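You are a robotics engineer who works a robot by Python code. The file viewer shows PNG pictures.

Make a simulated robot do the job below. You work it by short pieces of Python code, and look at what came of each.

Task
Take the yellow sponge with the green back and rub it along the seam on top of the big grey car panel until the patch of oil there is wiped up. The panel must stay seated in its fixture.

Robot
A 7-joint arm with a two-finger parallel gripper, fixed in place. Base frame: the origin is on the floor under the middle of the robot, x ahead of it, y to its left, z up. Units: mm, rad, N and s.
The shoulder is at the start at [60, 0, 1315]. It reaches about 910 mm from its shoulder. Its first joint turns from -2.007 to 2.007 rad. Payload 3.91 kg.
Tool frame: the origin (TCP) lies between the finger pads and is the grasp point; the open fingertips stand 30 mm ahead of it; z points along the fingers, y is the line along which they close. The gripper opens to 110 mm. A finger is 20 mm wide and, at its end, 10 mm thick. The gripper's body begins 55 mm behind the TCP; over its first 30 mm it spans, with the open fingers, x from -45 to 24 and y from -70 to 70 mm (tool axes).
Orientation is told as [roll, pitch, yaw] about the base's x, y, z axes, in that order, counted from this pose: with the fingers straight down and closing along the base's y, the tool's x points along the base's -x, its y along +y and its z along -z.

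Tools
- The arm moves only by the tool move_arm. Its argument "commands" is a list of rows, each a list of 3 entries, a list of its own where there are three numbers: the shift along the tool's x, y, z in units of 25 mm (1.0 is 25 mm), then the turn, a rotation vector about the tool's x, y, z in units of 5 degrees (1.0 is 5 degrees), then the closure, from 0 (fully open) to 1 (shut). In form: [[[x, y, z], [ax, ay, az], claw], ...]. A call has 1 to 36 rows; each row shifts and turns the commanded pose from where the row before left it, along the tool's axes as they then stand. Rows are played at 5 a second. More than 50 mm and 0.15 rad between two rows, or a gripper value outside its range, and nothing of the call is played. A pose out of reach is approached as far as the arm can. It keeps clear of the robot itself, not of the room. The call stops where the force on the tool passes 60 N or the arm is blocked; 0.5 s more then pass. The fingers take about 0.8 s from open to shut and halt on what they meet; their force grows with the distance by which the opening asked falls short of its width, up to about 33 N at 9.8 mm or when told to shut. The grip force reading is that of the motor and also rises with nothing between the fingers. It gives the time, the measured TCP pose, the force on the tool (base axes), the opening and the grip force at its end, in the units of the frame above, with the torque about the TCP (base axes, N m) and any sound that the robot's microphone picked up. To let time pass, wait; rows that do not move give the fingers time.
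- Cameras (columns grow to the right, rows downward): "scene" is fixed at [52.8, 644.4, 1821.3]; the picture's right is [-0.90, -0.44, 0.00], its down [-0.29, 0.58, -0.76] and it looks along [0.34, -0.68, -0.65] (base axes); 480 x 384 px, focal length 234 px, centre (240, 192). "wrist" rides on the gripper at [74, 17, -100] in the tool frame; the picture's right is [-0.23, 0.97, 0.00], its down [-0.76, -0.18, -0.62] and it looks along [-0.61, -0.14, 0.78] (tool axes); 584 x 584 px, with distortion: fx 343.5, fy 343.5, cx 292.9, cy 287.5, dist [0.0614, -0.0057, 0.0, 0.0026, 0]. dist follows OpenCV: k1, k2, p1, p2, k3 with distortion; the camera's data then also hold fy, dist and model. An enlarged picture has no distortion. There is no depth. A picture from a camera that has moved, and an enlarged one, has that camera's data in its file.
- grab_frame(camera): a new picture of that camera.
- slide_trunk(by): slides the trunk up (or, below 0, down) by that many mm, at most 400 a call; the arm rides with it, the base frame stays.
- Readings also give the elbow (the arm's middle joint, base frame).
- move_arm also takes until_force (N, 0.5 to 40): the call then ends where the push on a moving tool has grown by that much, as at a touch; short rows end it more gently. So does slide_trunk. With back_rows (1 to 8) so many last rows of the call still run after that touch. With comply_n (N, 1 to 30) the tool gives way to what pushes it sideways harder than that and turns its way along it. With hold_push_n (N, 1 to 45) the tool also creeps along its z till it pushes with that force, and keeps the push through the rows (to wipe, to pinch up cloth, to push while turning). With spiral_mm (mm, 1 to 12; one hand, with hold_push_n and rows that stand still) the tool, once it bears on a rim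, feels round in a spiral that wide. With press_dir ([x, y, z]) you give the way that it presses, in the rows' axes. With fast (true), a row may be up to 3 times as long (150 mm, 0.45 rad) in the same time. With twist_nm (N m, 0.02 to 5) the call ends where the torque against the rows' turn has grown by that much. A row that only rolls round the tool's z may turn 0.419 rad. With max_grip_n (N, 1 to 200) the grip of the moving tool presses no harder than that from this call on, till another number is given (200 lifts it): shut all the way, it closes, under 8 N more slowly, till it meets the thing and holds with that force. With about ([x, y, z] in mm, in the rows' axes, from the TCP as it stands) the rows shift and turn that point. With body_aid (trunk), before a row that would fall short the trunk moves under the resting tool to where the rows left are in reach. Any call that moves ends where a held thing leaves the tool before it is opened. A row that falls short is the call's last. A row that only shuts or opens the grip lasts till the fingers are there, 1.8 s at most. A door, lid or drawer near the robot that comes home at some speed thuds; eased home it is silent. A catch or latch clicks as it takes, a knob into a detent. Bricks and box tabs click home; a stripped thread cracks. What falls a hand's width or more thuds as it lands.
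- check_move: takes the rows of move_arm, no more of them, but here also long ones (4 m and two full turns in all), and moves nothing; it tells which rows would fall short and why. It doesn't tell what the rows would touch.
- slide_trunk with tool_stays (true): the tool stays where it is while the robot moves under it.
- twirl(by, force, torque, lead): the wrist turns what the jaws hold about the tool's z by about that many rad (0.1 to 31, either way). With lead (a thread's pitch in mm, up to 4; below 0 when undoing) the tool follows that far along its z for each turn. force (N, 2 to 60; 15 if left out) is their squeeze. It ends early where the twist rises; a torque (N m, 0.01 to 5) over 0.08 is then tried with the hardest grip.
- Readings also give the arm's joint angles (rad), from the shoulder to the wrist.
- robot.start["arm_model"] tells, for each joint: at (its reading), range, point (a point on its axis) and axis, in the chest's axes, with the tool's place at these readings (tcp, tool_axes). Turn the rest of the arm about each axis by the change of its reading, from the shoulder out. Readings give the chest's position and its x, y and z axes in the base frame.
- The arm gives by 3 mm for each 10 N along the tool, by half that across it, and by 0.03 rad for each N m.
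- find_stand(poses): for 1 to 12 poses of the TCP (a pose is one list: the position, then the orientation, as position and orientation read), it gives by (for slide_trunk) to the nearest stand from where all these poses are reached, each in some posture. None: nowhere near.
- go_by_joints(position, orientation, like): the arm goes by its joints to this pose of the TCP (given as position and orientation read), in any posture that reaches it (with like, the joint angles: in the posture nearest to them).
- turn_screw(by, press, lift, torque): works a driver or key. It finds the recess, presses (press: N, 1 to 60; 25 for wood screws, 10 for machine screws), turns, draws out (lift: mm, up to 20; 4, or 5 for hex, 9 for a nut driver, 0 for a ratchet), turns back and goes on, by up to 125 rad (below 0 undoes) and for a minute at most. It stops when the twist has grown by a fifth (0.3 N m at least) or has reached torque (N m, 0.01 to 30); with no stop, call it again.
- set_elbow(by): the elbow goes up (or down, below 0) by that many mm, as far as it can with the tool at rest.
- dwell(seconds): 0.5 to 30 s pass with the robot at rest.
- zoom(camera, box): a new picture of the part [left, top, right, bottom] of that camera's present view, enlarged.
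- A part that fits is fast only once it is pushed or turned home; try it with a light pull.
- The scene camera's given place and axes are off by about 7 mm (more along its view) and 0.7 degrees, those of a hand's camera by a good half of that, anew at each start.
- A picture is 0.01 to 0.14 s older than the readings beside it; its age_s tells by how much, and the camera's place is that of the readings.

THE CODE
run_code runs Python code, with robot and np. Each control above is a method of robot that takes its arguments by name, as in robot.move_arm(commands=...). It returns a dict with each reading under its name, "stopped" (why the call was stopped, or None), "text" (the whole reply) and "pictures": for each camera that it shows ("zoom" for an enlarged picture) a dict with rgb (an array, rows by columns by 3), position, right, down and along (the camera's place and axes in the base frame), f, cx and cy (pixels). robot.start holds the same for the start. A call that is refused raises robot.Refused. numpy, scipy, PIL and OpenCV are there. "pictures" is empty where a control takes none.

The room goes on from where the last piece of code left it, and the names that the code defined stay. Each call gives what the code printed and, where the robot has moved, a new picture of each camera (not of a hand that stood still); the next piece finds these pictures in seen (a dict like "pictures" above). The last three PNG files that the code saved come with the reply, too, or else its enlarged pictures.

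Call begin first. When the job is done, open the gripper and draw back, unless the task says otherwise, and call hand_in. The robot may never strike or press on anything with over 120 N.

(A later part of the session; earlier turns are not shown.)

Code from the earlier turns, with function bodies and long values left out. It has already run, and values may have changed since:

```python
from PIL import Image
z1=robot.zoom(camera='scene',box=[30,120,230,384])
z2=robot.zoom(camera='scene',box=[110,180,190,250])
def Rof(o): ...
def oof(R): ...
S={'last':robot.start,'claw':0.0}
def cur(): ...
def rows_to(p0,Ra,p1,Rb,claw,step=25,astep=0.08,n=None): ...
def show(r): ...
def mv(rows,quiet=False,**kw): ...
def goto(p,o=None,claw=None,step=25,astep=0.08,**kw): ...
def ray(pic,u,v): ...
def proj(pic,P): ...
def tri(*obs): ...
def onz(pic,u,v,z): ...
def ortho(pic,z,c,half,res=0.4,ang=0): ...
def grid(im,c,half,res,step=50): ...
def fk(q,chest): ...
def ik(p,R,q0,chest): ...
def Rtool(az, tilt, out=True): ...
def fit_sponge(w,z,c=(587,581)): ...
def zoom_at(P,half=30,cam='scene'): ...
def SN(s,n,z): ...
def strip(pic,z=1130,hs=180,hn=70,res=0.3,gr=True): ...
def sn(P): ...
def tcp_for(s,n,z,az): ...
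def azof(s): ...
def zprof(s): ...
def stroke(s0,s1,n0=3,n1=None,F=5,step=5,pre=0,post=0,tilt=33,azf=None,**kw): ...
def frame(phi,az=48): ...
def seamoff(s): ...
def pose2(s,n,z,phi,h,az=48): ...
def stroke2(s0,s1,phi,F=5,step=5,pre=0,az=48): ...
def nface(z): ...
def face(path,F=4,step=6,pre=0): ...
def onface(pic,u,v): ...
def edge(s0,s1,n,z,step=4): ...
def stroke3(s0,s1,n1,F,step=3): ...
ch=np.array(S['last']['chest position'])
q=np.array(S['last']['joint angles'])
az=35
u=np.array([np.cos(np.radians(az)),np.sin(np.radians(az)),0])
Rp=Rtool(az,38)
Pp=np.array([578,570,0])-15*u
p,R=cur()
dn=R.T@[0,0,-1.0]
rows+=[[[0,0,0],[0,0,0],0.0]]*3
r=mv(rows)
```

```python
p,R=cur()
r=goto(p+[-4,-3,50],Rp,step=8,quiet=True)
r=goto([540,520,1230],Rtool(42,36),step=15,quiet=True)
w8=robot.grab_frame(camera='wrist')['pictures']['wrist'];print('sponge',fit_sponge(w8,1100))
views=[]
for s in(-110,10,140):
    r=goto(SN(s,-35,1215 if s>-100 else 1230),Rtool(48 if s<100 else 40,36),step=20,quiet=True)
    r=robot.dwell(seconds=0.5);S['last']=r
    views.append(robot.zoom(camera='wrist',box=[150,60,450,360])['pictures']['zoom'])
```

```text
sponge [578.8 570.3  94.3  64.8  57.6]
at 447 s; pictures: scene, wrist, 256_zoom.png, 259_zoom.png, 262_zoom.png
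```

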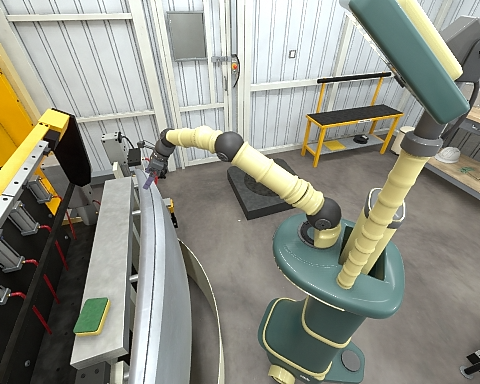

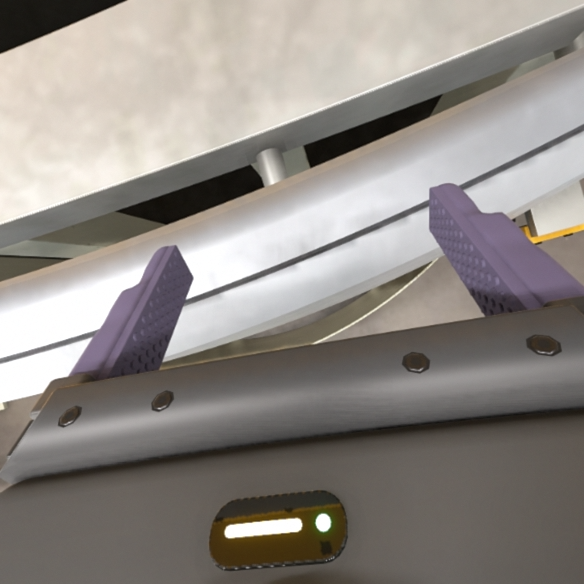

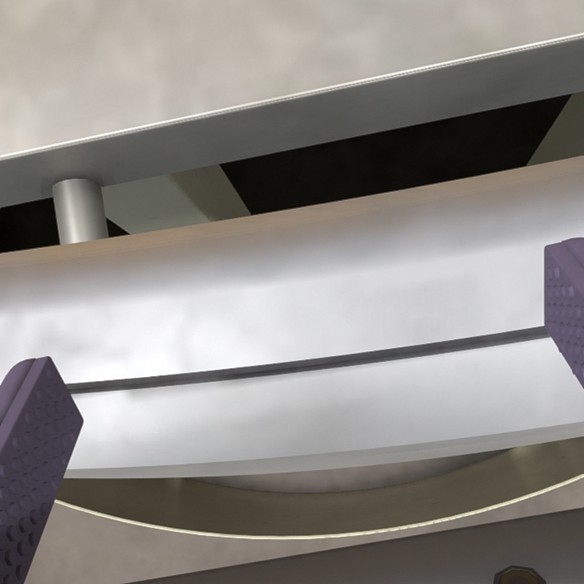

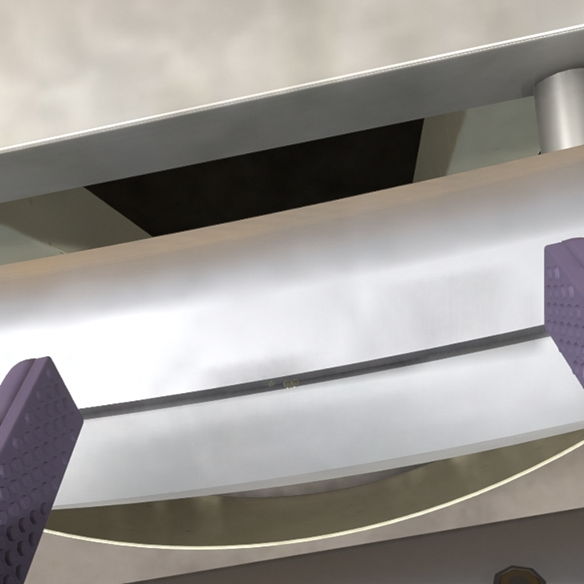

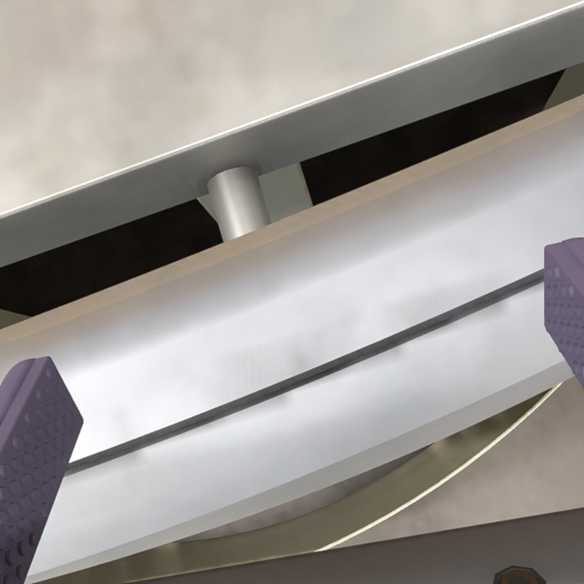

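```python
r=goto(SN(-10,75,1225),Rtool(48,27),step=20)
r=robot.dwell(seconds=0.5);S['last']=r
wH=robot.grab_frame(camera='wrist')['pictures']['wrist']
u,v=proj(wH,SN(-10,30,1100))[0];print(u,v)
zb1=robot.zoom(camera='wrist',box=[int(u-100),int(v-120),int(u+100),int(v+80)])['pictures']['zoom']
zb2=robot.zoom(camera='scene',box=[115,195,165,275])['pictures']['zoom']
```

```text
{'stopped': None, 'time': 449.8, 'position': [753.9, 259.0, 1225.4], 'orientation': [0.001, 0.468, -2.306], 'ft_force': [-0.6, -0.3, 0.7], 'moment': [-0.04, 0.02, 0.02], 'width': 109.6, 'finger_force': 0.0, 'joint angles': [-0.476, 1.04, -0.569, 0.754, 0.833, 1.108, 2.3], 'elbow': [379.9, 141.7, 1412.8]}
323.74418754066113 308.25229799961744
at 450 s; pictures: scene, wrist, 267_zoom.png, 268_zoom.png
```

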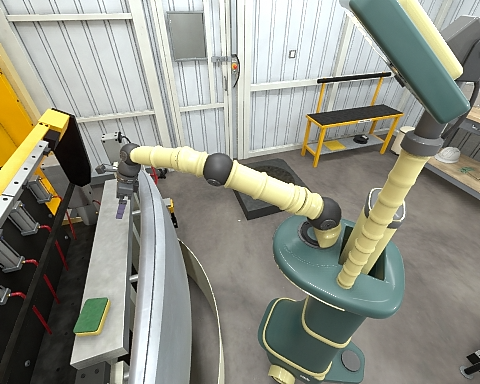

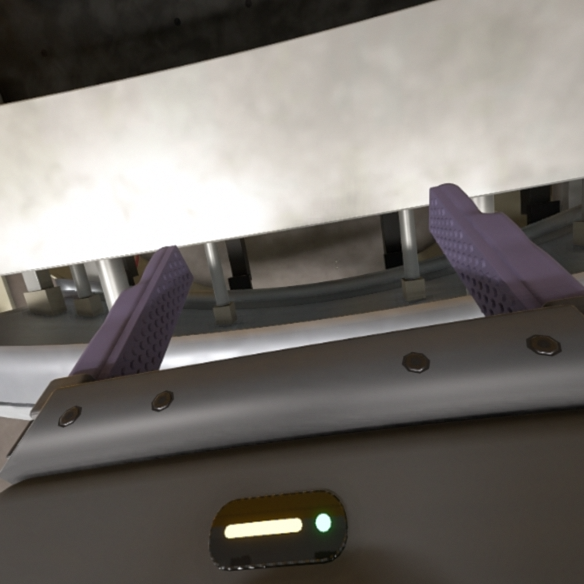

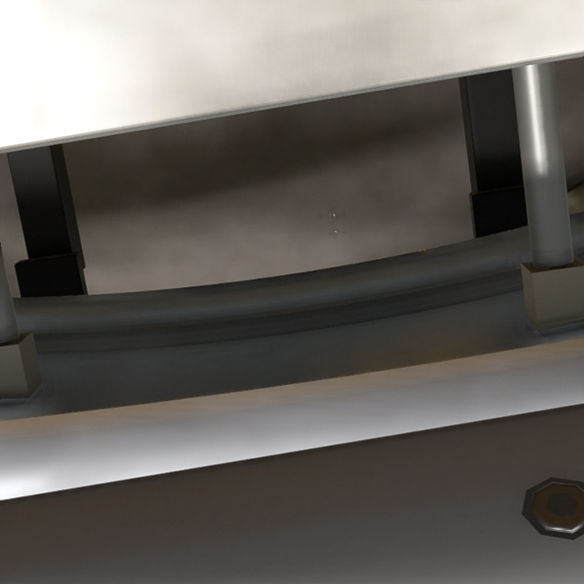

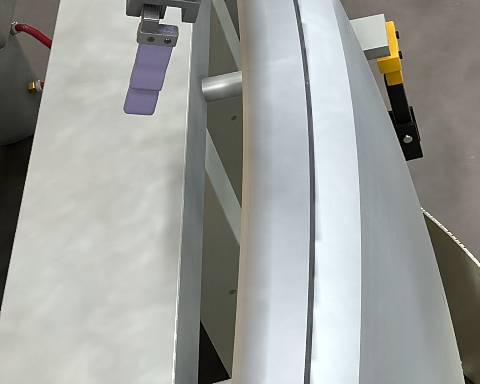

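```python
r=goto(SN(-10,-20,1290),Rtool(48,27),step=20,quiet=True)
r=goto([500,20,1370],Rtool(40,10),step=25)
r=robot.dwell(seconds=1.0);S['last']=r
a=z1['pictures']['zoom']['rgb'];b=robot.zoom(camera='scene',box=[30,120,230,384])['pictures']['zoom']['rgb']
c=z2['pictures']['zoom']['rgb'];d=robot.zoom(camera='scene',box=[110,180,190,250])['pictures']['zoom']['rgb']
df=lambda x,y:np.clip(np.abs(x.astype(int)-y)*3,0,255).astype(np.uint8)
Image.fromarray(np.vstack([np.hstack([a,b,df(a,b)]),np.hstack([c,d,df(c,d)])])).save('o1.png')
```

```text
{'stopped': None, 'time': 454.7, 'position': [498.7, 20.3, 1372.3], 'orientation': [-0.002, 0.176, -2.441], 'ft_force': [-0.4, -0.2, -0.4], 'moment': [-0.02, -0.02, 0.0], 'width': 109.6, 'finger_force': 0.2, 'joint angles': [-0.693, 0.229, -0.853, 1.679, 0.326, 1.208, 2.204], 'elbow': [163.9, 52.0, 1620.1]}
at 456 s; pictures: scene, wrist, o1.png
```

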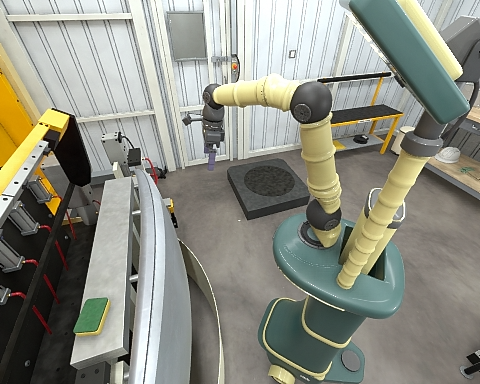

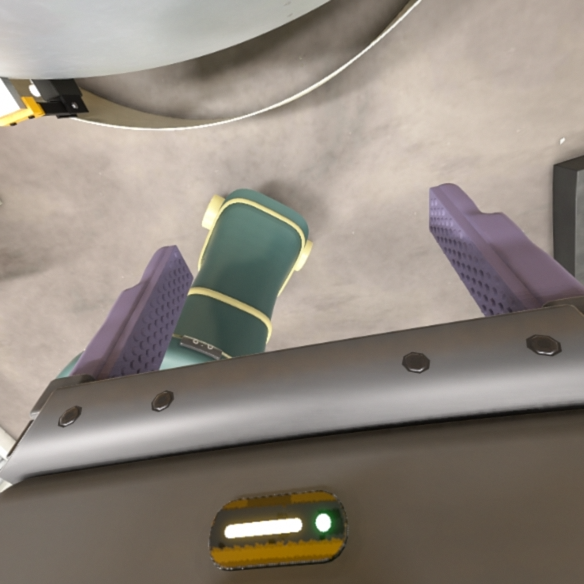

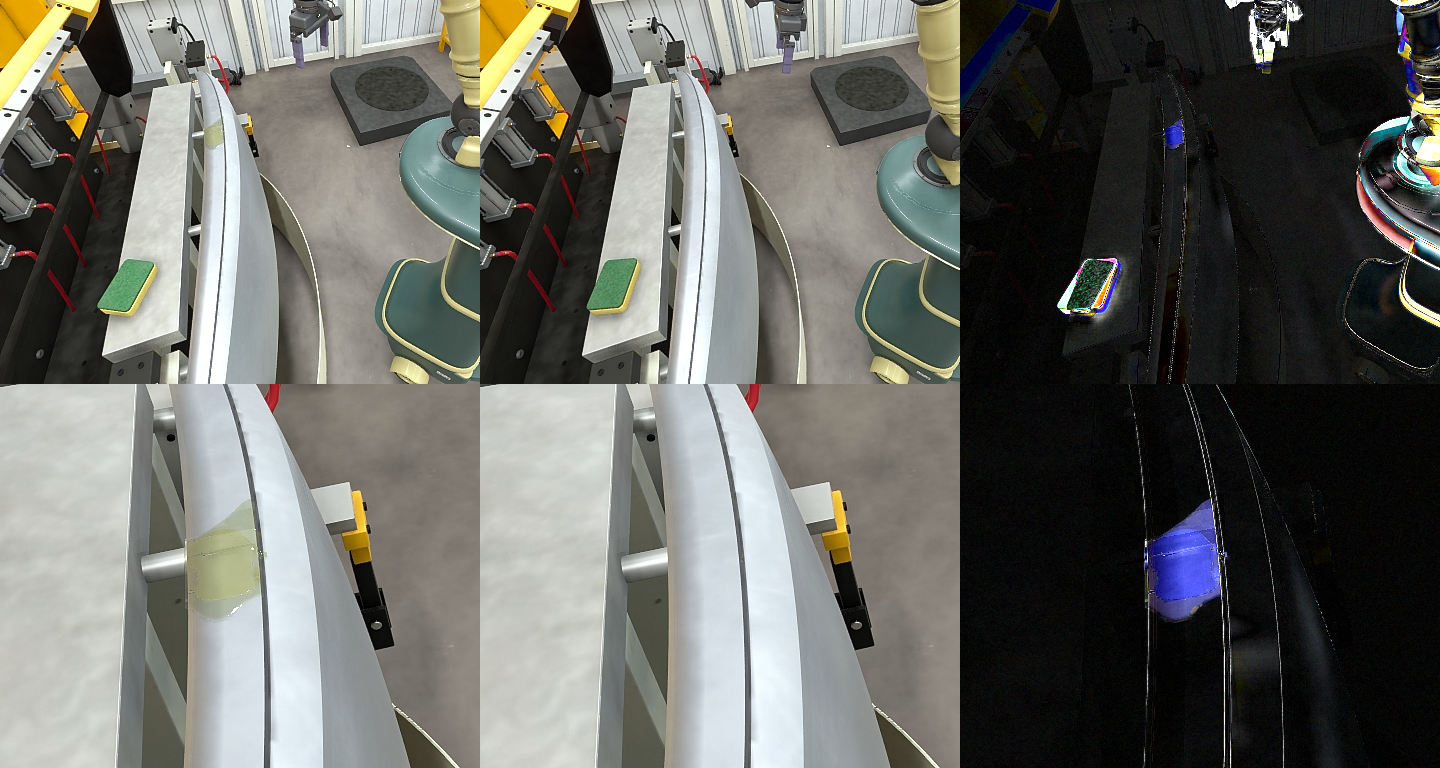

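Request:
hand_in()

```text
Handed in.
```

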